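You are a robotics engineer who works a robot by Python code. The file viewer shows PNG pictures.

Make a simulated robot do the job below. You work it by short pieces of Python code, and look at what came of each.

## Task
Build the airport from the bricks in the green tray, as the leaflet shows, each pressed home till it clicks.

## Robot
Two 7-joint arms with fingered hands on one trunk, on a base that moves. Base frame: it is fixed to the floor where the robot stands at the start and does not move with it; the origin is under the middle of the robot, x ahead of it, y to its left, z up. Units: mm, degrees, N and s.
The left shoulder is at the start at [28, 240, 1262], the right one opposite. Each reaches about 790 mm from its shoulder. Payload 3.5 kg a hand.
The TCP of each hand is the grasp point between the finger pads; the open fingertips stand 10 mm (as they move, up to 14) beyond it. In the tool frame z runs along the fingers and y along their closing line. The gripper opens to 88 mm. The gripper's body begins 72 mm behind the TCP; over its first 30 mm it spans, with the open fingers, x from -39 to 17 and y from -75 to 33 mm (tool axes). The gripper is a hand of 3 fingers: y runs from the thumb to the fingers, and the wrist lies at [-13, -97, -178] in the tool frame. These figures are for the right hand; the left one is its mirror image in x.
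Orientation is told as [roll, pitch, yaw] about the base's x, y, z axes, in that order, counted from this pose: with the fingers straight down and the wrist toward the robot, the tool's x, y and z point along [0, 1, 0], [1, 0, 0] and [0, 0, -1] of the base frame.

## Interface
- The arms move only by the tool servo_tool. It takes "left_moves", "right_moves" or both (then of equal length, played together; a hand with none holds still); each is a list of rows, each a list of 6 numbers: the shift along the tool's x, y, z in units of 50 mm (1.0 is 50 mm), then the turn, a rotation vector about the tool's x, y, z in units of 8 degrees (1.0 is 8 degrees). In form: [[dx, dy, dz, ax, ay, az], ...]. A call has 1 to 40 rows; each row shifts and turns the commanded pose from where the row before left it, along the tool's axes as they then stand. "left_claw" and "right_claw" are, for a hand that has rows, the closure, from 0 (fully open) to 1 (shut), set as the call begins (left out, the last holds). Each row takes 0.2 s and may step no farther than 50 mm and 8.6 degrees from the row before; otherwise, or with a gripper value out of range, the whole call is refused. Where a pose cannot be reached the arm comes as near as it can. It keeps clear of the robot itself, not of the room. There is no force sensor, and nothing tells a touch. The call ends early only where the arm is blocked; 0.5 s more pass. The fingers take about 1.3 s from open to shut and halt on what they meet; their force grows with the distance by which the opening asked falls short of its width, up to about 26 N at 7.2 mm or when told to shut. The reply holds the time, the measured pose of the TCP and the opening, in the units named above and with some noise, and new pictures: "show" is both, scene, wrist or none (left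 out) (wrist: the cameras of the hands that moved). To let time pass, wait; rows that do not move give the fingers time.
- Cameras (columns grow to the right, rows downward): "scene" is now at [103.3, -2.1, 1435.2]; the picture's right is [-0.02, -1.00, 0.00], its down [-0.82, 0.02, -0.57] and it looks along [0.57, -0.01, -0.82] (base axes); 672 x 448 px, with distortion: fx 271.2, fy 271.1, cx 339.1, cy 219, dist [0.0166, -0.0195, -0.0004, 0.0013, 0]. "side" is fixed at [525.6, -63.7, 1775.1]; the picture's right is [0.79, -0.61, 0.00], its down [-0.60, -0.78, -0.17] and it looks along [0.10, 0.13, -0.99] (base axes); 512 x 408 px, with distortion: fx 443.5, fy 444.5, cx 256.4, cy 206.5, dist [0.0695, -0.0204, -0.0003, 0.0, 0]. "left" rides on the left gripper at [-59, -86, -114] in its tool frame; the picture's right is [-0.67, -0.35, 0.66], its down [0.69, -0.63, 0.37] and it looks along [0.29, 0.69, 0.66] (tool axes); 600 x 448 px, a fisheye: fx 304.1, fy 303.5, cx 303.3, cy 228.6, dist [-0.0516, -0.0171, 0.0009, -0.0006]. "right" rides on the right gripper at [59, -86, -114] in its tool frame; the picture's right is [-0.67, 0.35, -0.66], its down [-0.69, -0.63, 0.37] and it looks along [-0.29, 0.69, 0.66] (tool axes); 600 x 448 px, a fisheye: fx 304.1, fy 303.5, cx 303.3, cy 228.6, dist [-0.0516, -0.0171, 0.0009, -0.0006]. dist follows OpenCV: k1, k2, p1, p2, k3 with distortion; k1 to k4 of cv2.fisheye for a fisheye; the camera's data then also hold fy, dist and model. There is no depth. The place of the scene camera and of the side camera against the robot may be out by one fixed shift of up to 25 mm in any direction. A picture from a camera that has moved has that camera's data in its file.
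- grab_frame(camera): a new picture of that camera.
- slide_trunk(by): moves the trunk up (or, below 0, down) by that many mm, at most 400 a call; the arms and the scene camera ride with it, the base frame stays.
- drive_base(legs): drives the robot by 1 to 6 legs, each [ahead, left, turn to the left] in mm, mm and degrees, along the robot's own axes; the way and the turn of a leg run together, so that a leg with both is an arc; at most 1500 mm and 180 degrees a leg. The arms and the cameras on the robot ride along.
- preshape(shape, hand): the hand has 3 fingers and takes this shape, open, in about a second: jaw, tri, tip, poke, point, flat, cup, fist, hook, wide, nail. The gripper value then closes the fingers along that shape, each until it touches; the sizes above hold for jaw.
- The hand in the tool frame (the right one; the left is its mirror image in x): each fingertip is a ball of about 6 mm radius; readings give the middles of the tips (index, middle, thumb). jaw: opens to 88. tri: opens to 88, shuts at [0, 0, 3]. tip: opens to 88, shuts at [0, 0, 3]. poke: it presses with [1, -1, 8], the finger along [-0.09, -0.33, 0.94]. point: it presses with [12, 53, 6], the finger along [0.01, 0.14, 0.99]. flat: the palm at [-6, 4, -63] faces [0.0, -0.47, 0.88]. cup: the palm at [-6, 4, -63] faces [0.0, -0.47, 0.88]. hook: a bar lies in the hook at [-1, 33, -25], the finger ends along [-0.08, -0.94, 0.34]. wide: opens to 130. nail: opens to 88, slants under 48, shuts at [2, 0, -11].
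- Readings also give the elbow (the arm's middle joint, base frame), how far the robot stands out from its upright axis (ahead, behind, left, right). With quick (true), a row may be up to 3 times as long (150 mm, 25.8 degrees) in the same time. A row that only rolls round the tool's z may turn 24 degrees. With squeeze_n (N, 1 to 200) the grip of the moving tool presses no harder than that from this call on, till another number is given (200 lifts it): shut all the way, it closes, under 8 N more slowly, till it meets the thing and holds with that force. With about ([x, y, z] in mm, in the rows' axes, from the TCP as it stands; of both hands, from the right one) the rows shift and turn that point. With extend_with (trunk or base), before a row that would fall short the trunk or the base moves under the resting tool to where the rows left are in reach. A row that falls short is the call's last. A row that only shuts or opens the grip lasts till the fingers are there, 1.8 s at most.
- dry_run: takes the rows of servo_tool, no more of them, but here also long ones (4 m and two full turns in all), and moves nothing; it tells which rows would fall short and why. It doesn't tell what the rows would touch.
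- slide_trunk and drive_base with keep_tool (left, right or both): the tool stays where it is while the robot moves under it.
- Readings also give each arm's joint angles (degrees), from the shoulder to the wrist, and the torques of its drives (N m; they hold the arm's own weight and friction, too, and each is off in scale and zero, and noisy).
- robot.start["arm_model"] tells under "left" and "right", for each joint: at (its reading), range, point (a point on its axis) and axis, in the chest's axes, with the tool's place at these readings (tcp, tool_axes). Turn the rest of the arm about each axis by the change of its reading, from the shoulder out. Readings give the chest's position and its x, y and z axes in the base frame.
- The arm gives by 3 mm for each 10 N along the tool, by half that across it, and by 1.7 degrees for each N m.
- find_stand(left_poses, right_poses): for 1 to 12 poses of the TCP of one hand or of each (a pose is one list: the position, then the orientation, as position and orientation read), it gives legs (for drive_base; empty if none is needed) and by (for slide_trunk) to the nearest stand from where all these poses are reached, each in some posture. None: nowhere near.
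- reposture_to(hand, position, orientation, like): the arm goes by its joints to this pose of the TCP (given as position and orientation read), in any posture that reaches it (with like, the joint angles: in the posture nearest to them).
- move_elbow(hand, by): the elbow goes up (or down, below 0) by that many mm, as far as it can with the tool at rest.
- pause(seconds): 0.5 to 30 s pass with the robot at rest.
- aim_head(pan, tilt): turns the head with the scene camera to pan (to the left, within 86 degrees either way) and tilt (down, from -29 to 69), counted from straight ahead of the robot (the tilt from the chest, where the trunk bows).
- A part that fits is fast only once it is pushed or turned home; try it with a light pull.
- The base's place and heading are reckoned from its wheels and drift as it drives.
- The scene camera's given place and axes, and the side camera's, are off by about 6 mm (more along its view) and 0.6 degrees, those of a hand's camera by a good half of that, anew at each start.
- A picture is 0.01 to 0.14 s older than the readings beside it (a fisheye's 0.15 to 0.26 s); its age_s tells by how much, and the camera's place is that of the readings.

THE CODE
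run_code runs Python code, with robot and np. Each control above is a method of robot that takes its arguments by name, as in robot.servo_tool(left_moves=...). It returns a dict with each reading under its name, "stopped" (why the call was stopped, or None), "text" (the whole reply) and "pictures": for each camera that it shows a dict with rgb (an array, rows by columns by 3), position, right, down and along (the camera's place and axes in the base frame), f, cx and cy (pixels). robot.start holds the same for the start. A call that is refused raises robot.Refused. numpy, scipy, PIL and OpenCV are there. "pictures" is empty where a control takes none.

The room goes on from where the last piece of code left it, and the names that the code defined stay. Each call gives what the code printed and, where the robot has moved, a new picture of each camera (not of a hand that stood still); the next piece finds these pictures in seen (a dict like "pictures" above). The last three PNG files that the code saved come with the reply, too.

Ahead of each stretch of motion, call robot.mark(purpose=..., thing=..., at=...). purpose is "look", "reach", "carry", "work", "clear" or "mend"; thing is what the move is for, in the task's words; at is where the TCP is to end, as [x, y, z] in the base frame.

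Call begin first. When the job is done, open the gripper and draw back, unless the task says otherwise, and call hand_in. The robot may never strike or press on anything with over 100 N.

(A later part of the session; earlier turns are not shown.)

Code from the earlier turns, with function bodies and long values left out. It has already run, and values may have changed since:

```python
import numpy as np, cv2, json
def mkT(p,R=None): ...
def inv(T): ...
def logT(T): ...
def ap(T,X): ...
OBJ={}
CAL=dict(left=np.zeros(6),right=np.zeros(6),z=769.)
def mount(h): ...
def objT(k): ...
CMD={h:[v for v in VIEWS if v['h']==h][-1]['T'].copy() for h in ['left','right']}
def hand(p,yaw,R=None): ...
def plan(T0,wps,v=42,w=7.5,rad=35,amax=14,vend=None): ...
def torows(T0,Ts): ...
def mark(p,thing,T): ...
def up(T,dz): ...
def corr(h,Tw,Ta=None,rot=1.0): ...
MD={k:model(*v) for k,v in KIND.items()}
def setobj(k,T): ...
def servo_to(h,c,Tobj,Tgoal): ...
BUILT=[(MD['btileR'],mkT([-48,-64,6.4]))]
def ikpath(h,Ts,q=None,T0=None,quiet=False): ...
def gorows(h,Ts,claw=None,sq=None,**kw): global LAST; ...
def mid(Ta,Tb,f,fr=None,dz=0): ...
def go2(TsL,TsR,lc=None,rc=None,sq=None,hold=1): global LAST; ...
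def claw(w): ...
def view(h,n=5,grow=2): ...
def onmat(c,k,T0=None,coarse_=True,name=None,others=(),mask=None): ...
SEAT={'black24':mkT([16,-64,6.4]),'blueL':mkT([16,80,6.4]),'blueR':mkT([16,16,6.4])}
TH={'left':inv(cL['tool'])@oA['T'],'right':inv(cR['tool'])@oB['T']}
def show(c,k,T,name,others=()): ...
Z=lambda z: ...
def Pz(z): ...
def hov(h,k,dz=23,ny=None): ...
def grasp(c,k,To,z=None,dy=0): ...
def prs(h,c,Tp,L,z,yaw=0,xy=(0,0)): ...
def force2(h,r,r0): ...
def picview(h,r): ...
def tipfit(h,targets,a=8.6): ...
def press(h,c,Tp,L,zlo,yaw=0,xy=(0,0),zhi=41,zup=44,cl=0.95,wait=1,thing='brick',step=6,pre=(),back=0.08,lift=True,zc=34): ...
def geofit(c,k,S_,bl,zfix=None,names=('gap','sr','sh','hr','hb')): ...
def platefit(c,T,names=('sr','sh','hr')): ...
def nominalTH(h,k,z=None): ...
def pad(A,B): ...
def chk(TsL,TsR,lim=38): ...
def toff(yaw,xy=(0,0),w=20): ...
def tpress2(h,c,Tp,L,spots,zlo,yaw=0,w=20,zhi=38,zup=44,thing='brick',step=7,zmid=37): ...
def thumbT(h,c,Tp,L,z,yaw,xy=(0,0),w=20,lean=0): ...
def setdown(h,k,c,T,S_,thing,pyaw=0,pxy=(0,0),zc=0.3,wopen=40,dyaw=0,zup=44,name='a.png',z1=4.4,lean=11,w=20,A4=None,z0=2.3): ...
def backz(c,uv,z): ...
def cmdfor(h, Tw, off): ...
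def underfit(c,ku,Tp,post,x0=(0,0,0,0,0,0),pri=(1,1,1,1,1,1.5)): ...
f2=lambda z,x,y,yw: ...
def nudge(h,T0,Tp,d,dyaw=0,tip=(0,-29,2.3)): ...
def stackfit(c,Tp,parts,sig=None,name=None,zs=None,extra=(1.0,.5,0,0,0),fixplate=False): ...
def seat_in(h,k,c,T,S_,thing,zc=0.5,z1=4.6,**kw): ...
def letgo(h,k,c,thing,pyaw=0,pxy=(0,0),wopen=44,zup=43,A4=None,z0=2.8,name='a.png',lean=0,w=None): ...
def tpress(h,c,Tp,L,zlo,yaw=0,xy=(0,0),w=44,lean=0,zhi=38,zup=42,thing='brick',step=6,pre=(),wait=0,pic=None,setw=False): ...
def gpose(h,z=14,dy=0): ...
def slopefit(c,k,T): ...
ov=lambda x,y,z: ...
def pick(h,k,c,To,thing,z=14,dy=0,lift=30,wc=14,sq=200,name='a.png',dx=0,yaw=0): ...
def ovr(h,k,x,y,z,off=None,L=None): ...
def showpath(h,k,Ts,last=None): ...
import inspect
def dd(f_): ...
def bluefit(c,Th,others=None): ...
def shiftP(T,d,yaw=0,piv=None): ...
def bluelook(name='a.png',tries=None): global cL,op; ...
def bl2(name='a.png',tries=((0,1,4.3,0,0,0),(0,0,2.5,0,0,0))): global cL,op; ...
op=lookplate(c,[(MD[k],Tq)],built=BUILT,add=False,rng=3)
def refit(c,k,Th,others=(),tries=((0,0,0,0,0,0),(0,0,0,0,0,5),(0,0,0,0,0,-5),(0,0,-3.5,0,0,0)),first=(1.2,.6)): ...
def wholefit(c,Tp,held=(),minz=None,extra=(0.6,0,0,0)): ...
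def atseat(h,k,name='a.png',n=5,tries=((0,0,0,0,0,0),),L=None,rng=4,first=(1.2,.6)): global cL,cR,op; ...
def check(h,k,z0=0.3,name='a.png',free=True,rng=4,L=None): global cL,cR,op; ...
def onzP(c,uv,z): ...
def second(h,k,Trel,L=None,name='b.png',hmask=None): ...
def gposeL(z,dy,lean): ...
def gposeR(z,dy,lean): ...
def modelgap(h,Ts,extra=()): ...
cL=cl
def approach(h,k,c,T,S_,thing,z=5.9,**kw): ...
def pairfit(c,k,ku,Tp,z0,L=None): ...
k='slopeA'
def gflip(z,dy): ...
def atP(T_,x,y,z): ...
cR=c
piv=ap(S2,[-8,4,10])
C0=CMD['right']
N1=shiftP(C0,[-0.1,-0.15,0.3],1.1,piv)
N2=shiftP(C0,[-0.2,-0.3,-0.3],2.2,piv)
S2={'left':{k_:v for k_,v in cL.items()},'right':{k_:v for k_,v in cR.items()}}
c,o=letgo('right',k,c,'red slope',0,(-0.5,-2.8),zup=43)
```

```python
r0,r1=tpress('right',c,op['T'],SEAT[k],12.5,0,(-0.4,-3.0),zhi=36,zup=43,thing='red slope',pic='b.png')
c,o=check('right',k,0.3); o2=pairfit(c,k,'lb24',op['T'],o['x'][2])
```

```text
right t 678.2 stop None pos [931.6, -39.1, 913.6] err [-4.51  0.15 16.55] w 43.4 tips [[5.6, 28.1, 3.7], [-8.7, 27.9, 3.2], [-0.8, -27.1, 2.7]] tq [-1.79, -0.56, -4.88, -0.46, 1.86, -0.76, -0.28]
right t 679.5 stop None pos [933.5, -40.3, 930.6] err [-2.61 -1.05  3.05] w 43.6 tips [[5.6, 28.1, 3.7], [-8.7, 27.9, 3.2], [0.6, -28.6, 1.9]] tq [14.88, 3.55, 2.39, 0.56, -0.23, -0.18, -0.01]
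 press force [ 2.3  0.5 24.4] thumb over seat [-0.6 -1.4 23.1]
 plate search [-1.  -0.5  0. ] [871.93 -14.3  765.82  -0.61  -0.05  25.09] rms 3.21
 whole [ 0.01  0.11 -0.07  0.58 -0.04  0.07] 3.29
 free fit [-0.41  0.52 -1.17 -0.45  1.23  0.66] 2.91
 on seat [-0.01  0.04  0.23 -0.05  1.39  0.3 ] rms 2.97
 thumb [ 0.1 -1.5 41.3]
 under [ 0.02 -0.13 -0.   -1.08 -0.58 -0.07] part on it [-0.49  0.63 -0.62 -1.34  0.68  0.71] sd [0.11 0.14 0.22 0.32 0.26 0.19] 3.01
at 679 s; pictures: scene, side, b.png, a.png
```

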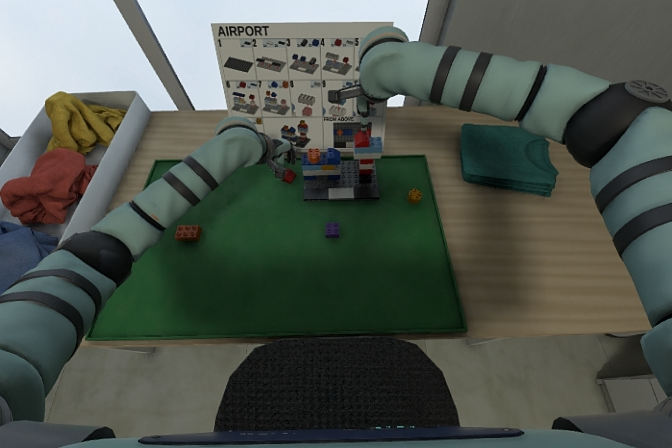

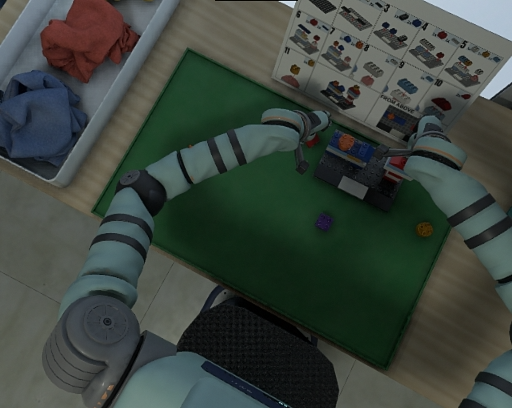

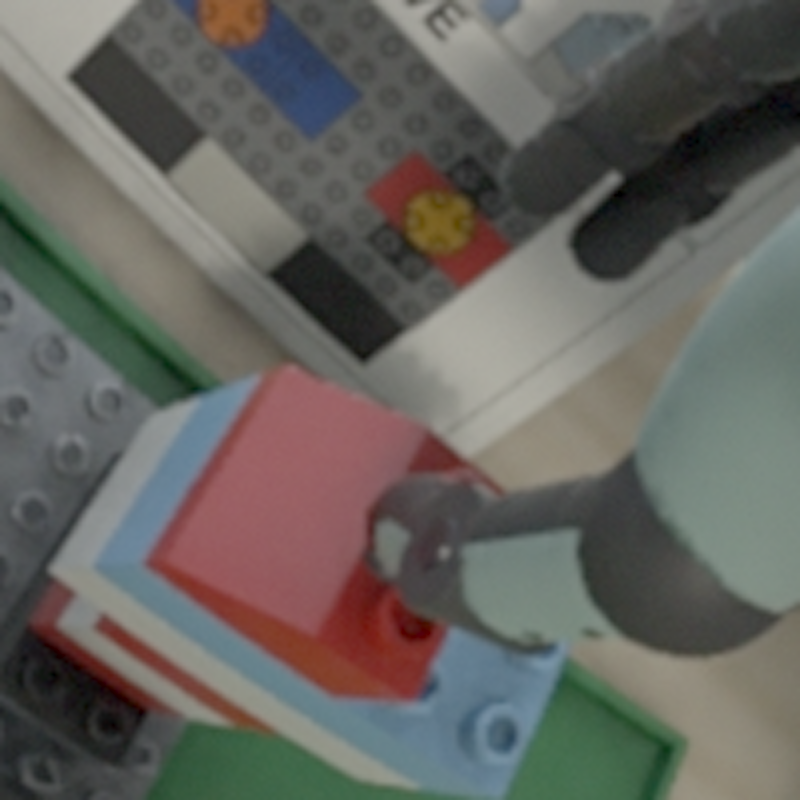

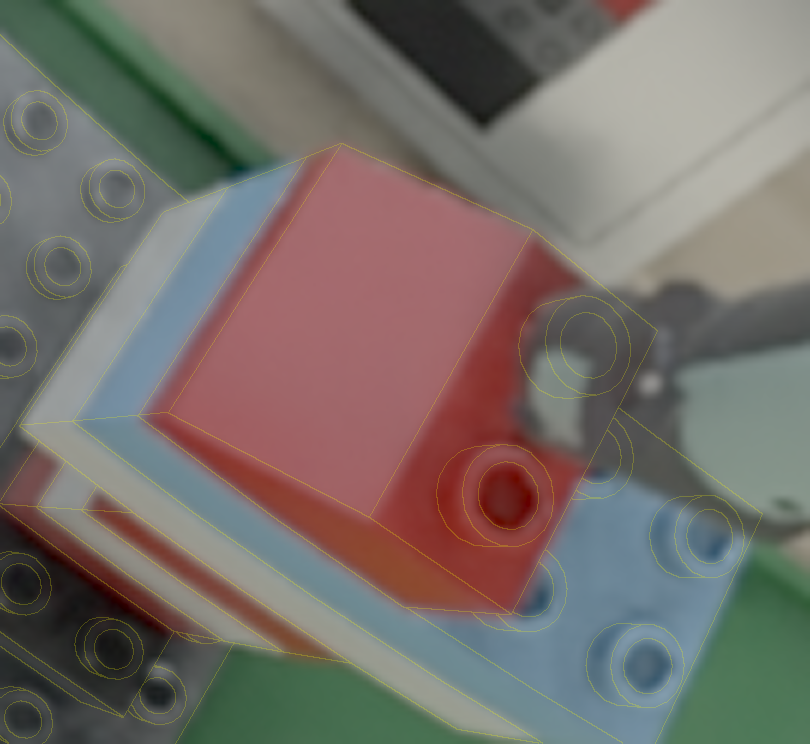

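```python
BUILT.append((MD['slopeA'],SEAT['slopeA']))
OBJ['yround']=np.array([893.8,-207.2,71.5]); Pl=objT('plate')
HR=cmdfor('right',objT('yround')@gpose('right',13.5+23),(-1.5,-1.5,3.0))
C0=CMD['right']; W0=atP(mid(C0,HR,0.3),8,-108,C0[2,3]-CAL['z']+2); W1=atP(mid(C0,HR,0.6),-30,-152,C0[2,3]-CAL['z']-12); W2=mid(C0,HR,0.97); W2[2,3]=HR[2,3]+25
TsR=plan(C0,[W0,W1,W2,HR],rad=20)
print([np.round(ap(inv(Pl)@T_,[0,0,0])).astype(int).tolist() for T_ in TsR],modelgap('right',TsR))
cl=view('left',6,1); oB=onmat(cl,'slopeB',coarse_=False); setobj('slopeB',oB['T'])
GB_=oB['T']@gpose('left',12.8,1.8); GB=corr('left',GB_,Ta=cl['tool'])
TsL=plan(CMD['left'],[up(GB,10),GB],rad=5,amax=8); TsL=[CMD['left']]*(len(TsR)-len(TsL))+TsL
print(modelgap('left',TsL))
assert chk(TsL,TsR) and modelgap('right',TsR).min()>=4
mark('reach','red slope',GB)
r=go2(TsL,TsR,hold=2)
cr=view('right',8,1); oY=onmat(cr,'yround',name='b.png'); cR=cr
cl=view('left',5,1); oB=onmat(cl,'slopeB',coarse_=False,name='a.png'); cL=cl
o_=stackfit(cr,objT('plate'),['redB','w22','redA','w24','lb24','slopeA'],name='c.png')
```

```text
[[43, -57, 162], [32, -73, 162], [15, -98, 163], [-4, -122, 159], [-22, -143, 152], [-36, -158, 129], [-47, -168, 94], [-56, -176, 63], [-60, -181, 42], [-61, -182, 34]] [ 7. 11. 22. 25. 31. 36. 37. 48. 53. 55.]
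  slopeB moved [ 1.18  0.54 -0.11] rms 3.3 tips rel part [ 29.2  -5.   30.7  28.7  10.2  31.3 -27.4  -0.4  30.9]
[21. 21. 21. 21. 21. 21. 21. 21. 19. 19.]
clear [133. 149. 175. 204. 222. 233. 242. 248. 252. 253.]
['every row is in reach', 'left fingertips at the last pose, as now bent (base frame): [[854.0, 115.0, 777.0], [854.0, 129.0, 777.0], [797.0, 120.0, 778.0]]', 'right fingertips at the last pose, as now bent (base frame): [[897.0, -178.0, 799.0], [910.0, -182.0, 799.0], [883.0, -234.0, 799.0]]']
left minz [29. 29. 29. 29. 29. 29. 29. 24. 11.  6.]
right minz [152. 153. 154. 150. 143. 120.  85.  54.  33.  25.]
left t 682.5 stop None pos [825.4, 119.8, 781.2] err [ 1.04 -1.51 -1.18] w 43.3 elb [443.4, 178.7, 978.0] q [47.6, 30.2, -41.1, 76.4, 55.0, -64.3, 34.9]
right t 682.5 stop None pos [891.0, -207.3, 801.0] err [-2.97 -2.36  1.44] w 43.6 elb [762.4, -547.6, 1093.3] q [59.2, 62.1, -73.6, 95.4, 82.5, -35.9, 10.9]
  yround moved [0.73 0.7  0.32] rms 3.7 tips rel part [ 27.8   7.8  32.2  27.5  -6.5  32.7 -28.9   2.9  33.6]
  slopeB moved [-0.18  0.58 -0.22] rms 3.2 tips rel part [ 28.1  -5.   10.9  27.9  10.2  11.4 -28.4   0.3  11.6]
 stack [-0.    2.13 -0.08  0.08 -0.16  0.35] {'redB': np.float64(-0.07), 'w22': np.float64(0.16), 'redA': np.float64(0.62), 'w24': np.float64(-0.43), 'lb24': np.float64(0.21), 'slopeA': np.float64(-0.15)} sd [0.22 0.26 0.21 0.19 0.09 0.09] 4.48
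at 683 s; pictures: scene, right, left, side, b.png, a.png, c.png
```

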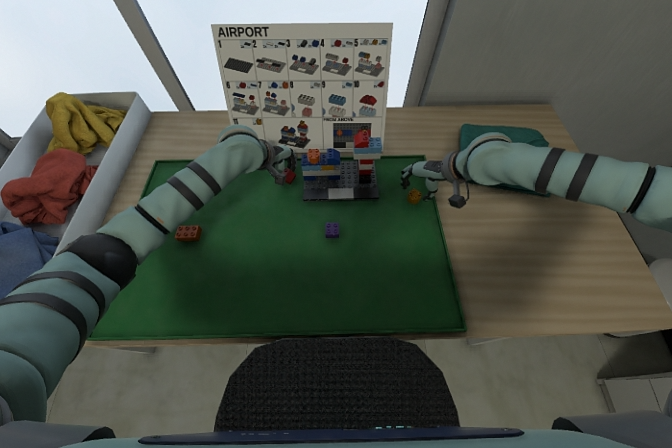

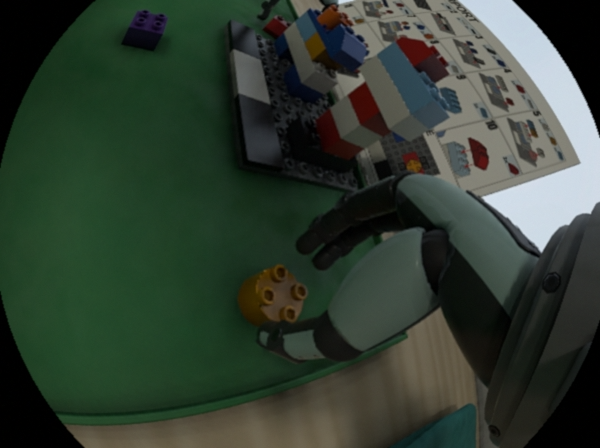

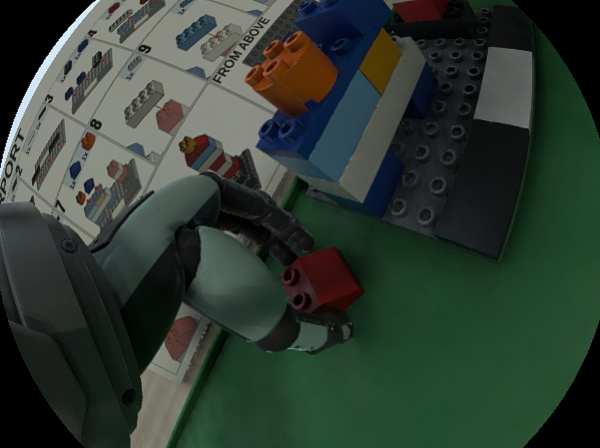

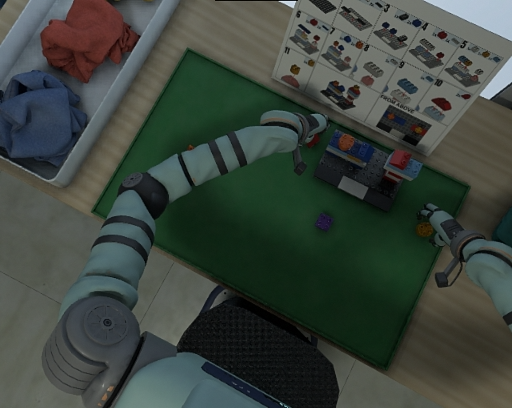

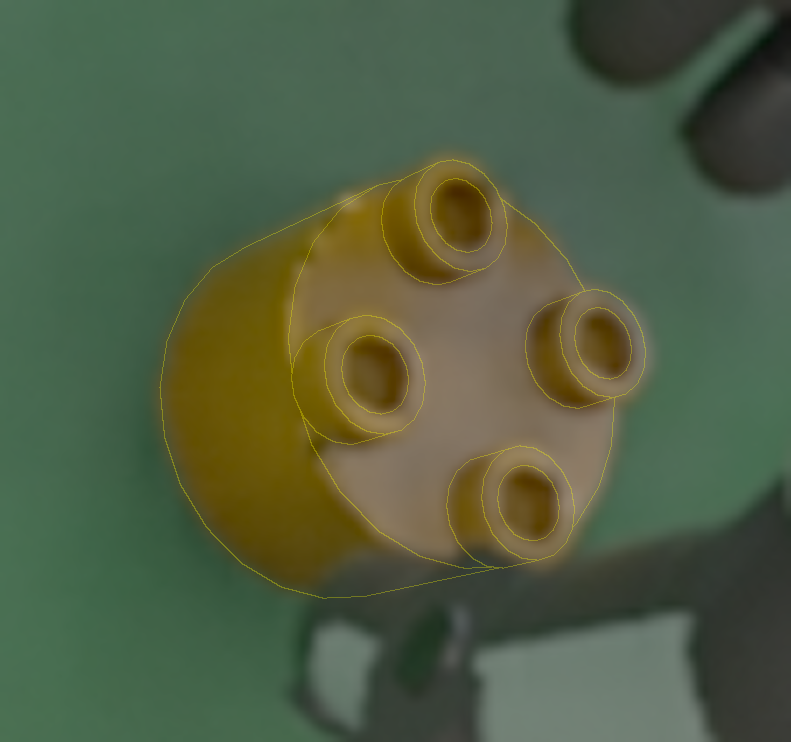

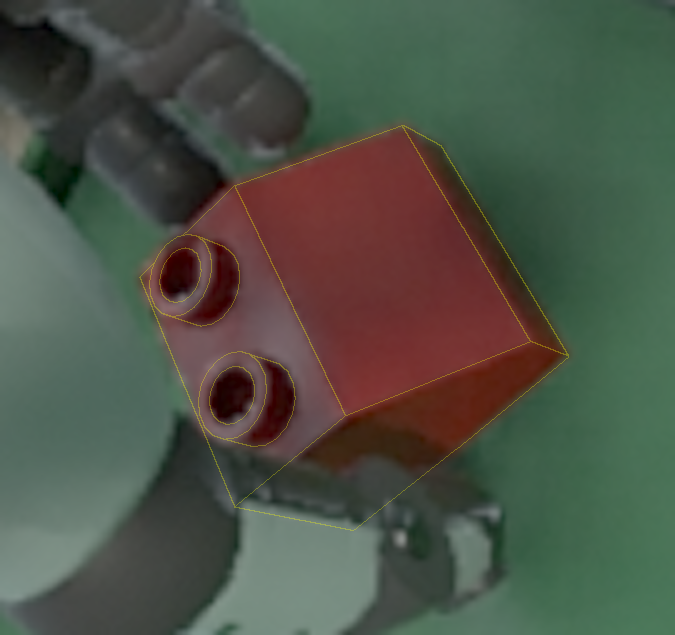

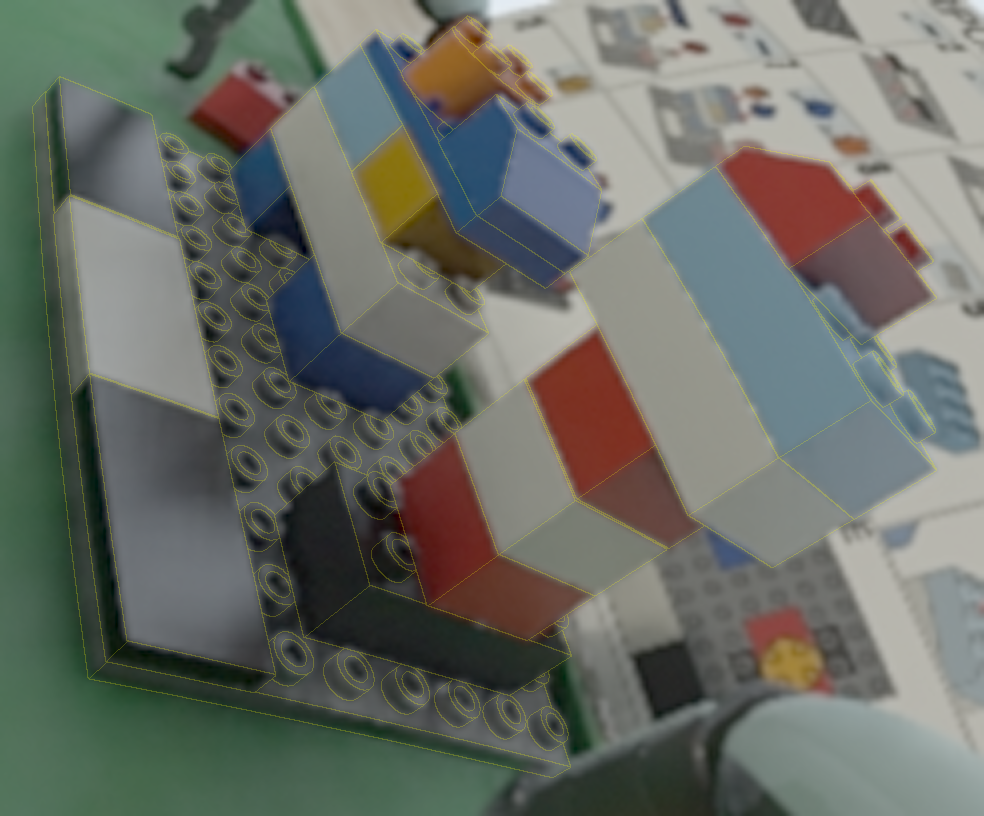

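```python
setobj('yround',oY['T'])
k='slopeB'; To=oB['T']; setobj(k,To)
G_=To@gpose('left',12.6,2.0); G2=corr('left',G_,Ta=cL['tool']); mark('carry','red slope',up(G2,30))
r=gorows('left',[G2]*5+plan(G2,[up(G2,30)],v=14,amax=7)+[up(G2,30)]*2,claw=claw(14),sq=11)
c=view('left',4,1); TH['left']=inv(G_)@To
Tb=refit(c,k,TH['left'],tries=((0,0,0,0,0,0),(0,0,-3,0,0,0))); TH['left']=inv(c['tool'])@Tb; show(c,k,Tb,'a.png')
A=ovr('left',k,0,-3,27,off=(-0.2,-2.2,-1.5)); C0=CMD['left']; Pl=objT('plate')
W1=atP(mid(C0,A,0.35),0,138,112); W2=atP(mid(C0,A,0.7),-22,40,150); W3=atP(mid(C0,A,0.95),-2,-45,176); W4=atP(A,14,-80,174)
TsL=plan(C0,[W1,W2,W3,W4,A],rad=18,v=34,w=6.5,amax=9,vend=8); showpath('left',k,TsL); print(modelgap('left',TsL))
print(chk(TsL,[CMD['right']])); ikpath('left',[W1,W2,W3,A])
for yw in (0,-6):
    B=Pl@mkT(SEAT[k][:3,3])@hand([0,2.3,40],yw)@mkT([0,29.3,-2.7])
    print(yw,robot.dry_run(left_moves=torows(CMD['left'],TsL+[up(A,-25),A,B,up(B,-30)]))['text'].split('\n')[0])
```

```text
left t 684.8 stop None pos [824.6, 119.6, 809.0] err [ 0.7  -1.93 -1.07] w 26.3 tips [[-4.6, 19.1, 3.2], [8.6, 19.5, 3.1], [0.0, -20.3, 1.5]] tq [13.02, 5.14, 3.38, 4.67, -0.11, 0.47, -0.04]
 refit [ 0.17 -1.02 -0.13 -0.45 -0.46  0.53] [2.9, 2.8] tips [ 19.3  -3.3   9.3  19.8   9.9   9.5 -20.1   1.6  11.4]
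[[12, 141, 37], [9, 140, 52], [4, 138, 76], [-3, 127, 102], [-9, 97, 115], [-16, 66, 127], [-20, 35, 138], [-14, 4, 148], [-7, -28, 158], [2, -55, 162], [11, -74, 161], [16, -81, 155], [17, -81, 150]]
[20. 22. 24. 32. 24. 35. 46. 25. 15. 20. 19. 18. 15.]
clear [255. 253. 251. 242. 218. 195. 176. 148. 115.  88.  70.  61.  59.]
['every row is in reach', 'left fingertips at the last pose, as now bent (base frame): [[940.0, -78.0, 924.0], [934.0, -65.0, 924.0], [903.0, -89.0, 925.0]]', 'right fingertips at the last pose, as now bent (base frame): [[897.0, -178.0, 799.0], [910.0, -182.0, 799.0], [883.0, -234.0, 799.0]]']
left minz [ 40.  55.  79. 104. 117. 129. 141. 151. 161. 165. 164. 159. 153.]
right minz [25. 25. 25. 25. 25. 25. 25. 25. 25. 25. 25. 25. 25.]
True
left q [ 78.   1. -46.  57.  51. -98.  88.] e 0.0 max 0.2 elbow uvz [ 543. -213. 1069.] wrist [ 709. -444. 1108.]
0 every row is in reach
-6 every row is in reach
at 685 s; pictures: scene, left, side, a.png
```

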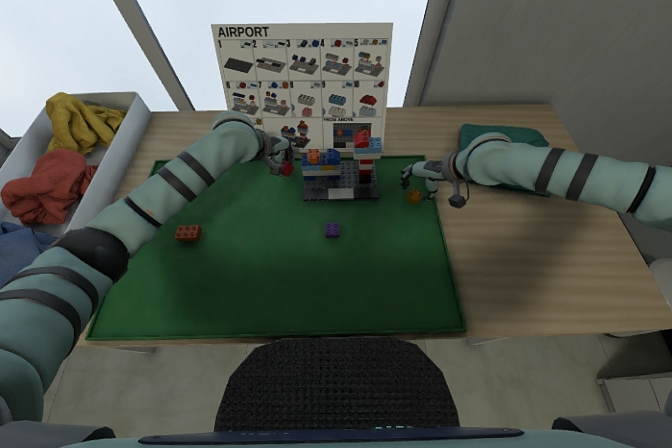

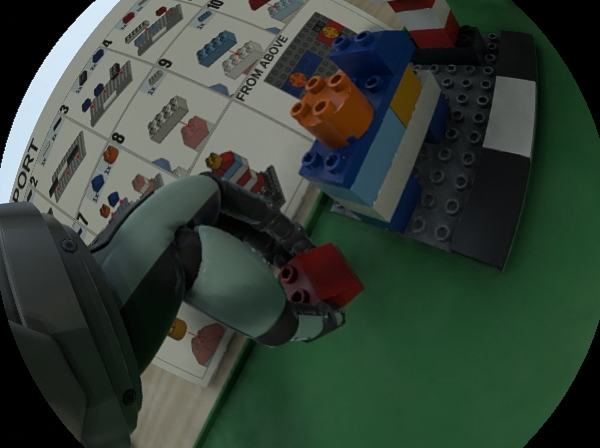

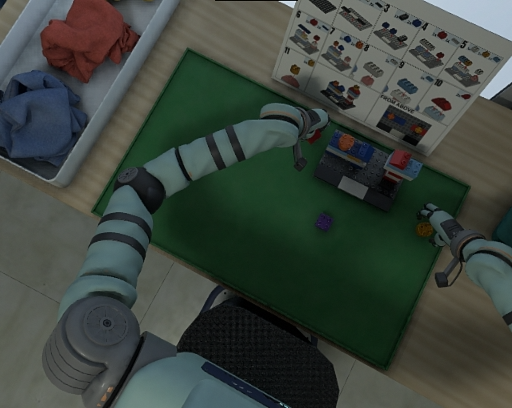

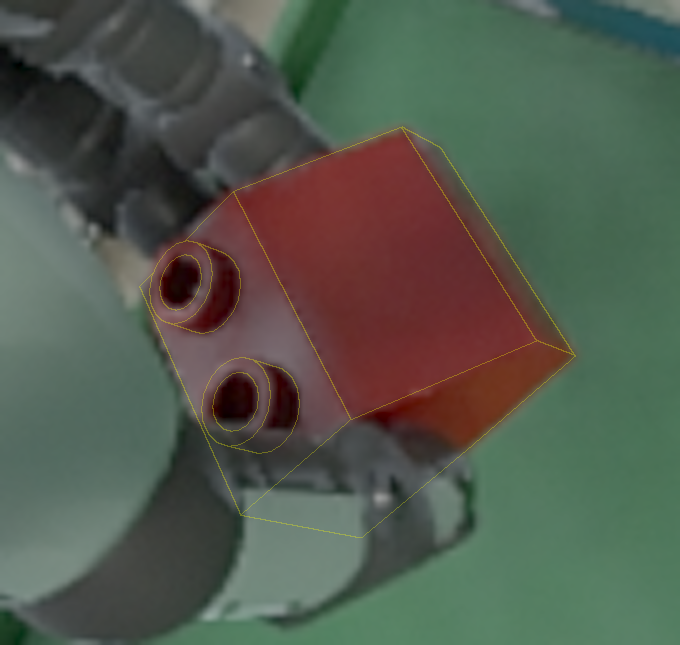

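```python
mark('carry','red slope',A)
r=gorows('left',TsL+[A]*2)
c,T,S_=atseat('left',k,tries=((0,0,0,0,0,0),(0,0,-2,0,0,0)))
R2=second('right',k,inv(S_)@T)
```

```text
left t 688.5 stop None pos [920.9, -82.3, 927.4] err [-0.59 -3.37 -1.5 ] w 26.4 tips [[-4.6, 19.1, 3.2], [8.6, 19.5, 3.1], [0.0, -20.3, 1.5]] tq [14.36, 2.77, 2.77, 4.78, -0.32, 0.14, -0.02]
 plate search [0.   2.5  0.25] [870.23 -12.96 767.29   0.02   0.02  25.38] rms 3.6
 whole [-0.02  0.02 -0.16  0.12 -0.02 -0.09] 4.12
 refit [-0.15 -0.63  0.62 -0.77 -0.66 -0.52] [4.4, 4.4] tips [ 19.6  -2.6   8.5  20.   10.6   8.8 -19.8   1.9  11. ]
 rel seat [ 0.61 -5.95 26.1  -0.56 -1.35 -0.63] | by hold [ 0.63 -5.41 25.67  0.21 -0.69 -0.1 ]
 second view: model [ 0.57 -1.7  -0.11 -0.12 -0.11  0.04] 4.1 part rel seat [ 4.39 -3.18 27.49  1.87 -1.38 -1.4 ] 11.0 ray [186. 119.   4.]
at 689 s; pictures: scene, left, side, a.png, b.png
```

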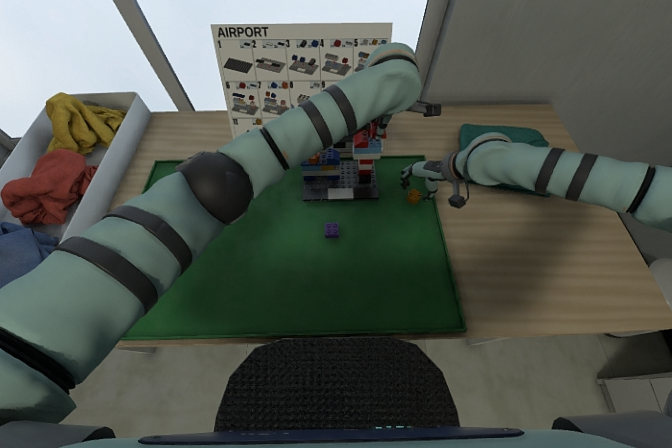

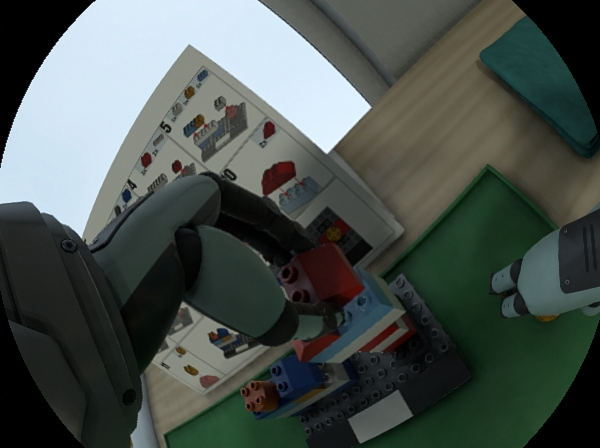

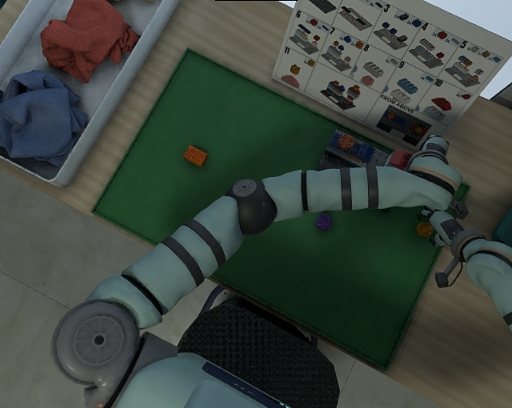

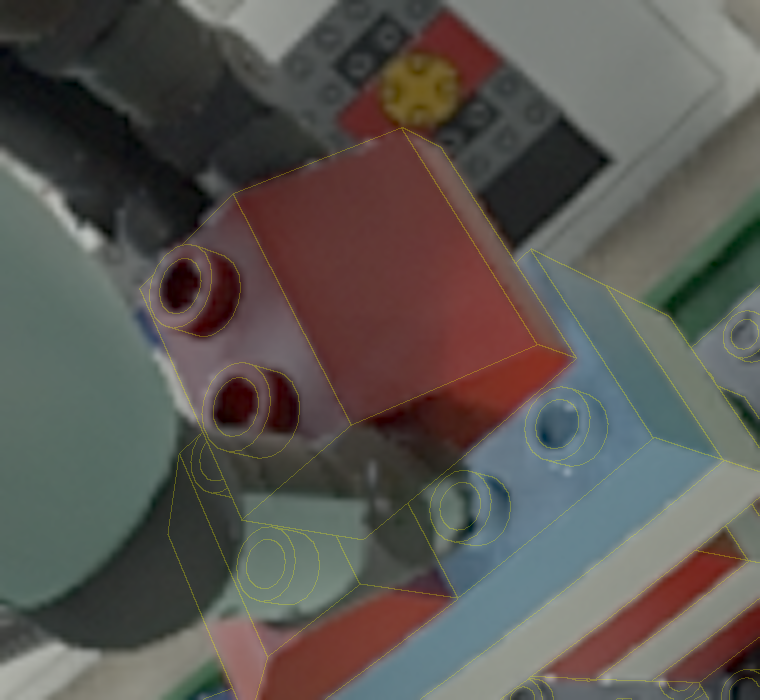

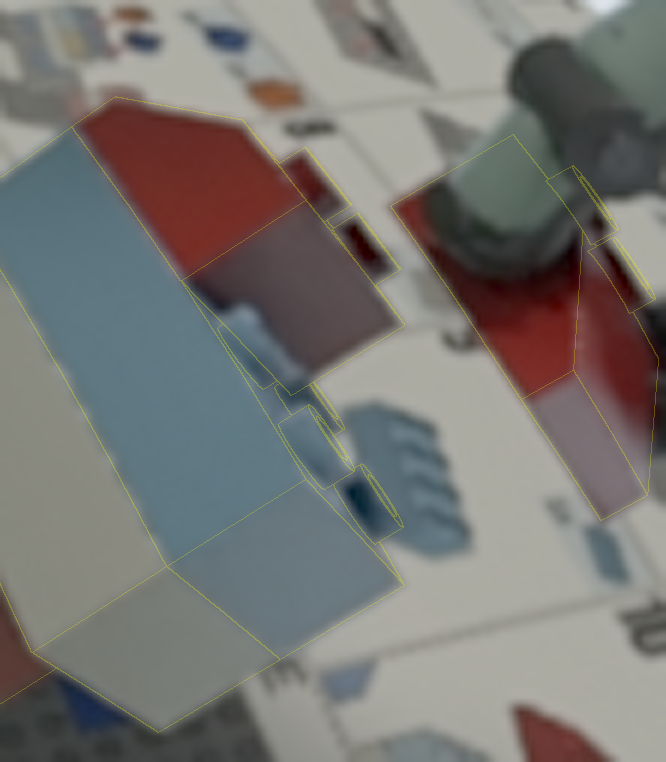

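```python
def fuse(c,S_,T,R2,ray2,w2=1.0):
    cen=np.array([0,0,9.]); p1=ap(inv(S_)@T,cen); p2=ap(R2,cen)
    d1=p1-ap(inv(S_),c['position']); d1/=np.linalg.norm(d1); d2=np.array(ray2,float); d2/=np.linalg.norm(d2)
    A1=np.eye(3)-0.95*np.outer(d1,d1); A2=w2*(np.eye(3)-0.99*np.outer(d2,d2))
    p=np.linalg.solve(A1+A2,A1@p1+A2@p2); R=inv(S_)@T; R=mkT(p-p1)@R; print(' fused',logT(R)); return S_@R
Tq=fuse(c,S_,T,R2,[186,119,4]); TH['left']=inv(c['tool'])@Tq
A1=servo_to('left',c,Tq,S_@mkT([0,-2.2,20])); A2=servo_to('left',c,Tq,S_@mkT([0,-1.6,6.2])); mark('carry','red slope',A2)
r=gorows('left',[A1,mid(A1,A2,0.55),mid(A1,A2,0.9),A2,A2,A2])
c,T,S_=atseat('left',k,n=8)
R2=second('right',k,inv(S_)@T); Tq=fuse(c,S_,T,R2,[186,122,-17])
```

```text
fused [-0.09 -6.42 27.26 -0.56 -1.35 -0.63]
left t 689.8 stop None pos [919.6, -78.0, 906.8] err [-0.15 -3.54 -1.05] w 26.4 tips [[-4.6, 19.1, 3.2], [8.6, 19.5, 3.1], [0.0, -20.3, 1.5]] tq [14.52, 2.13, 2.79, 4.73, -0.32, 0.1, -0.03]
 plate search [ 0.5  -1.    0.25] [871.47 -14.57 767.12  -0.06  -0.24  25.31] rms 3.77
 whole [ 0.08  0.06 -0.22  0.17  0.27 -0.06] 4.0
 refit [ 0.3   0.3  -0.79  0.12  0.29  0.25] [3.6] tips [ 19.7  -2.6   8.4  20.2  10.6   8.7 -19.6   2.1  10.7]
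 rel seat [-0.05 -0.26  6.3  -0.23  0.02  0.14] | by hold [-0.17 -0.44  6.84 -0.34 -0.28 -0.1 ]
 second view: model [ 0.06  0.27 -0.1  -0.09 -0.08  0.13] 4.0 part rel seat [-4.26 -2.08  6.5   0.28  1.82  0.28] 9.7 ray [177. 120. -17.]
 fused [-0.2  -0.03  6.21 -0.23  0.02  0.14]
at 690 s; pictures: scene, left, side, a.png, b.png
```

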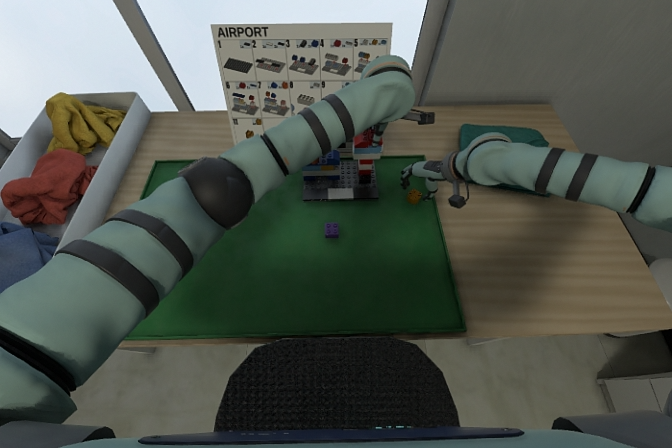

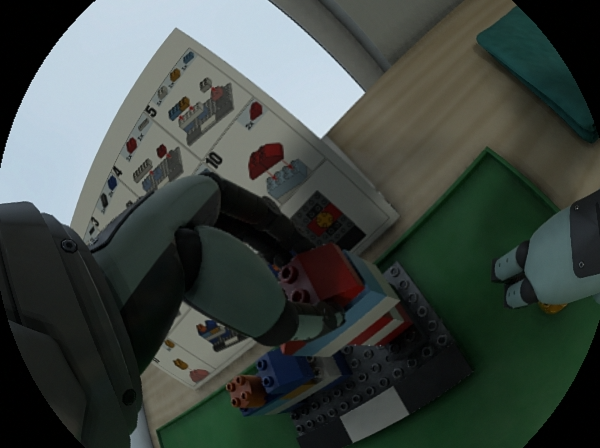

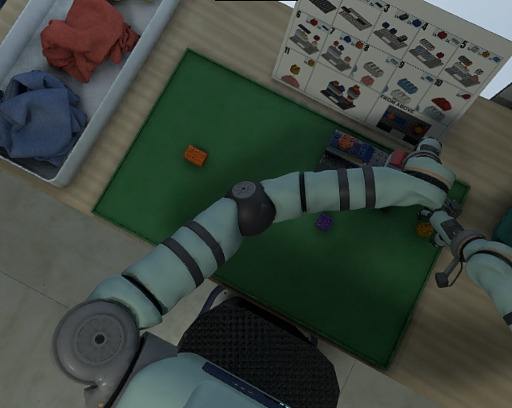

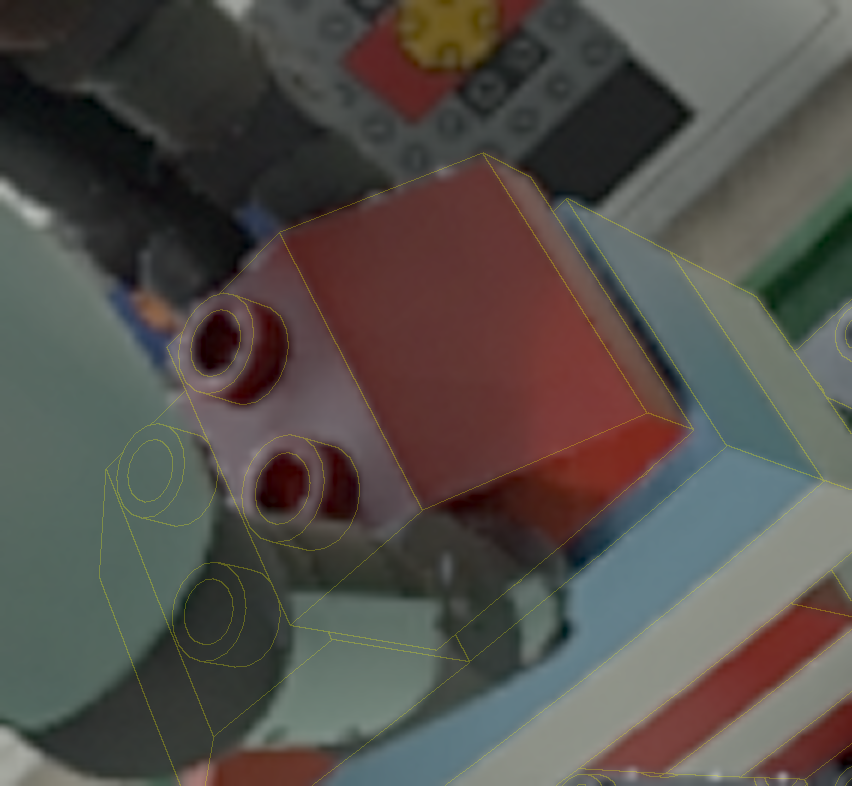

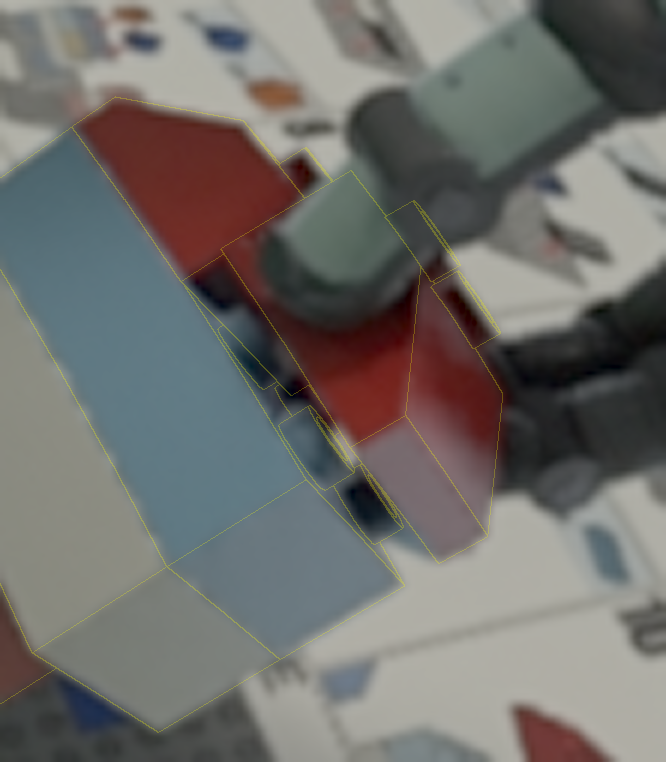

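```python
c,T,S_=seat_in('left',k,c,mid(T,Tq,0.5),S_,'red slope',zc=1.0,z1=4.4,tries=((0,0,0,0,0,0),(0,0,1.5,0,0,0)))
R2=second('right',k,inv(S_)@T); Tq=fuse(c,S_,T,R2,[186,122,-20])
```

```text
left t 690.9 stop None pos [919.3, -76.6, 902.1] err [-0.52 -2.28 -0.51] w 26.3 tips [[-4.6, 19.1, 3.2], [8.6, 19.5, 3.1], [0.0, -20.3, 1.5]] tq [12.65, 1.68, 1.99, 3.26, -0.2, 0.09, -0.06]
 set force [-1.5  0.3  4.8]
 plate search [1.5  1.   0.25] [871.71 -13.09 766.02   0.04  -0.34  25.29] rms 3.87
 whole [-0.13 -0.02 -0.04  0.08  0.39  0.01] 4.12
 refit [ 0.45 -0.04 -0.03 -1.62 -0.38 -0.48] [3.8, 3.7] tips [ 19.5  -2.5   8.   19.9  10.7   8.7 -19.8   1.8  10.7]
 rel seat [ 0.37 -0.01  3.16 -1.27 -0.42 -0.4 ] | by hold [ 0.11  0.16  2.93  0.35 -0.04  0.09]
 second view: model [-0.24 -1.11 -0.45 -0.05 -0.02  0.17] 4.1 part rel seat [-4.11 -2.03  3.68 -0.65  0.09  0.79] 8.2 ray [178. 120. -20.]
 fused [ 0.04  0.16  3.29 -1.27 -0.42 -0.4 ]
at 691 s; pictures: scene, left, side, a.png, b.png
```

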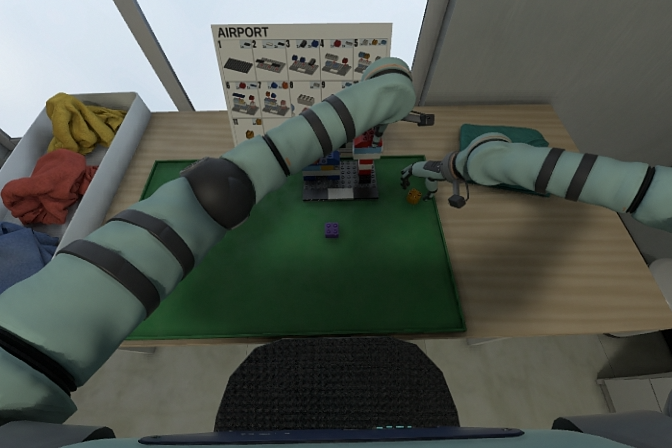

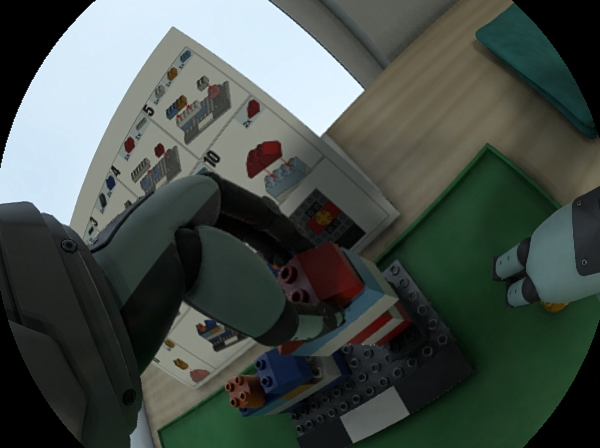

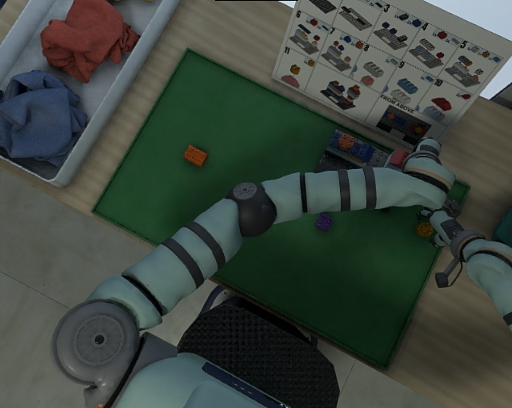

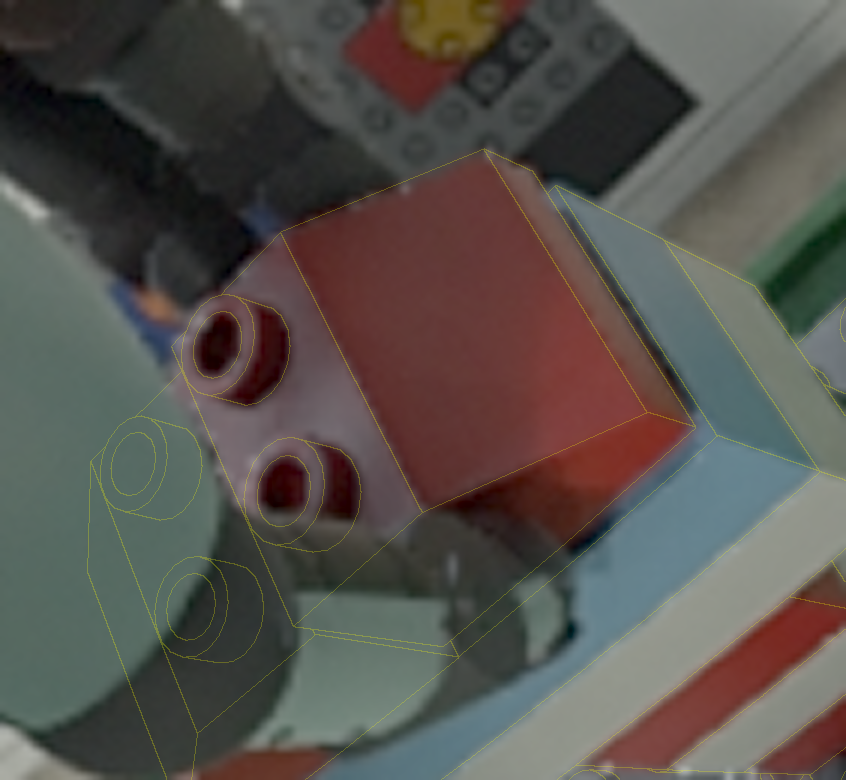

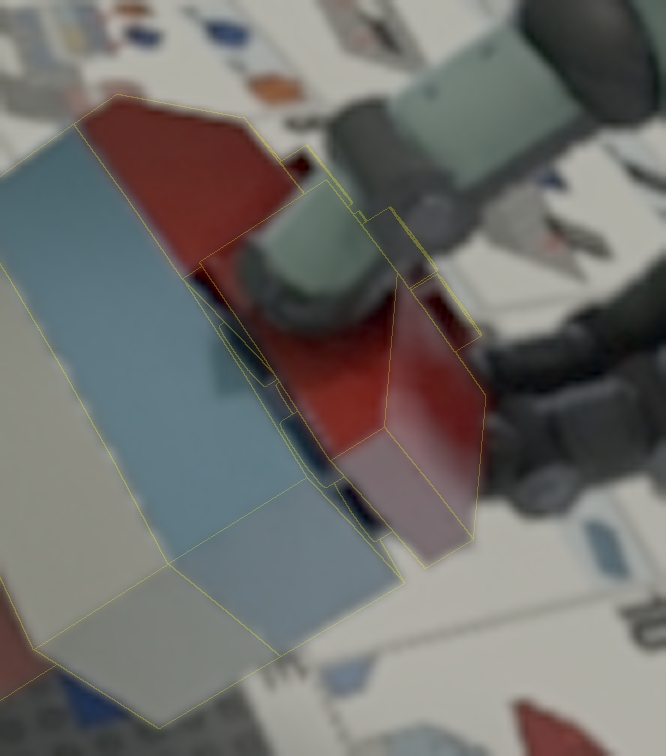

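```python
c,o=letgo('left',k,c,'red slope',-4,(0,3.0),zup=44)
```

```text
left t 692.8 stop None pos [944.2, -65.3, 930.8] err [-1.73 -1.9  -1.15] w 42.8 tips [[-5.9, 28.2, 3.4], [9.3, 28.5, 4.3], [-0.2, -29.0, 3.0]] tq [14.78, 3.84, 2.4, 4.68, -0.35, 0.33, 0.02]
 plate search [0. 1. 0.] [872.01 -12.46 766.86  -0.43  -0.35  25.11] rms 3.49
 whole [ 0.08  0.04 -0.15  0.33 -0.02 -0.05] 4.28
 free fit [ 0.79  0.52  1.87 -0.97  0.52  0.23] 3.78
 on seat [ 0.02  0.    3.34 -0.59  0.82  0.11] rms 3.92
 thumb [-0.3  2.2 38.8]
at 693 s; pictures: scene, left, side, a.png
```

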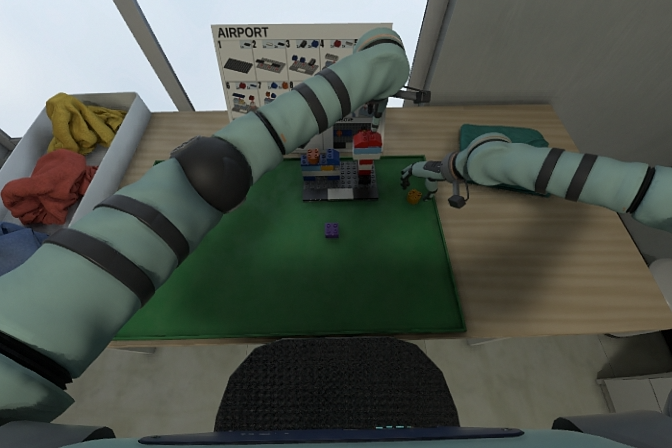

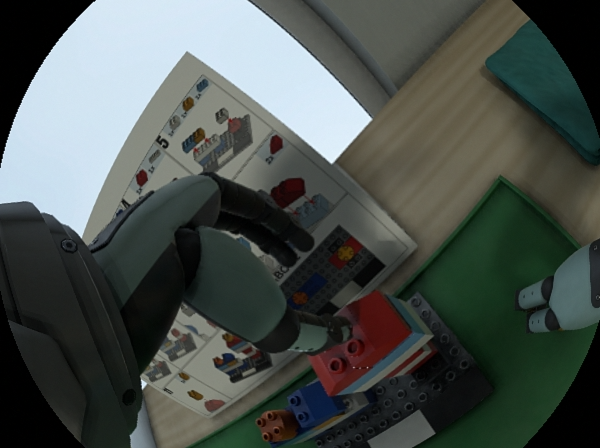

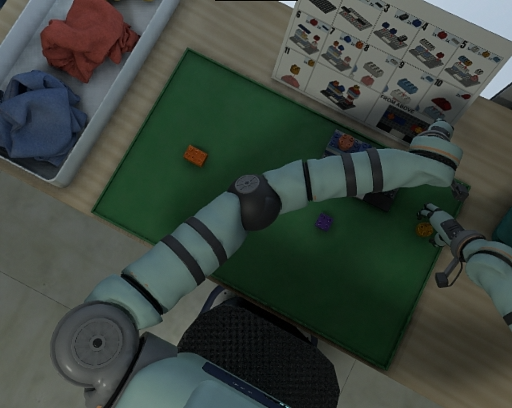

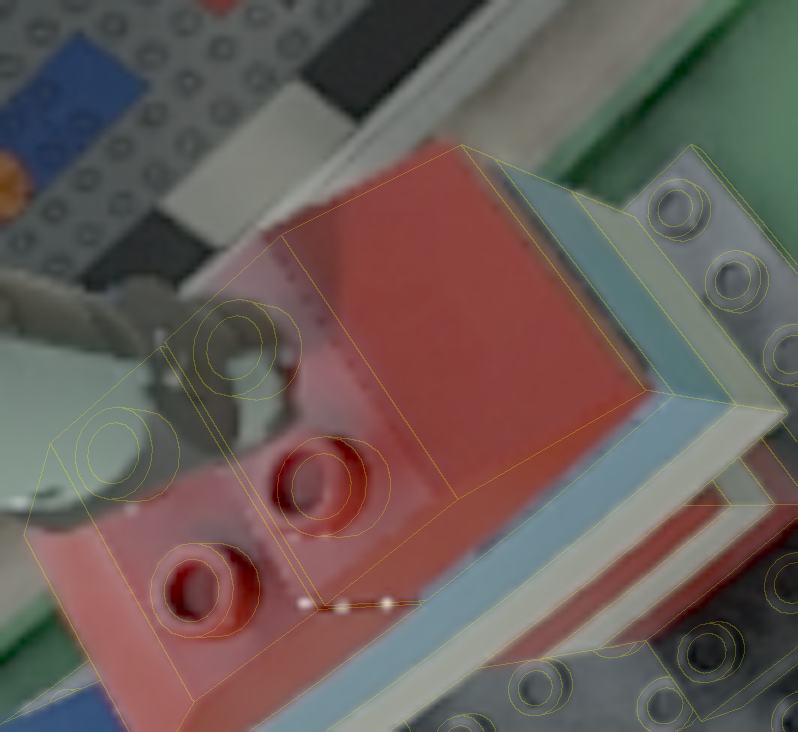

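```python
r0,r1=tpress('left',c,op['T'],SEAT[k],15,-4,(0.2,3.0),zhi=37,zup=44,thing='red slope',pic='b.png')
c,o=check('left',k,0.3)
BUILT.append((MD['slopeB'],SEAT['slopeB']))
cr=view('right',8,1); o_=stackfit(cr,objT('plate'),['w24','lb24','slopeB'],name='c.png'); BUILT.pop()
```

```text
left t 694.5 stop None pos [943.7, -65.3, 914.2] err [-2.76 -2.7   8.89] w 43.7 tips [[-5.9, 28.2, 3.4], [9.3, 28.5, 4.3], [-0.4, -27.6, 1.5]] tq [1.81, 0.19, -0.94, -3.26, 0.77, -1.06, -0.27]
left t 695.7 stop None pos [947.0, -64.6, 931.9] err [ 0.54 -2.   -2.41] w 43.8 tips [[-5.9, 28.2, 3.4], [9.3, 28.5, 4.3], [-0.1, -28.8, 2.6]] tq [14.95, 3.05, 2.52, 4.84, -0.29, 0.14, 0.02]
 press force [-1.6 -1.8 25.7] thumb over seat [-0.4  2.8 24.3]
 plate search [-1.5 -1.   0.5] [871.46 -13.72 765.56  -0.01  -0.28  25.23] rms 3.83
 whole [ 0.02 -0.04 -0.11  0.08  0.2  -0.08] 4.36
 free fit [ 0.67  0.43 -1.15 -0.06 -0.47  0.41] 3.35
 on seat [ 0.05 -0.01  0.55  0.71 -0.75  0.25] rms 3.6
 thumb [ 2.5  3.9 41.9]
 stack [ 0.57  0.23 -0.58 -0.05 -0.03  0.21] {'w24': np.float64(0.01), 'lb24': np.float64(0.62), 'slopeB': np.float64(-0.42)} sd [0.06 0.15 0.15] 4.23
at 696 s; pictures: scene, side, b.png, a.png, c.png
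```

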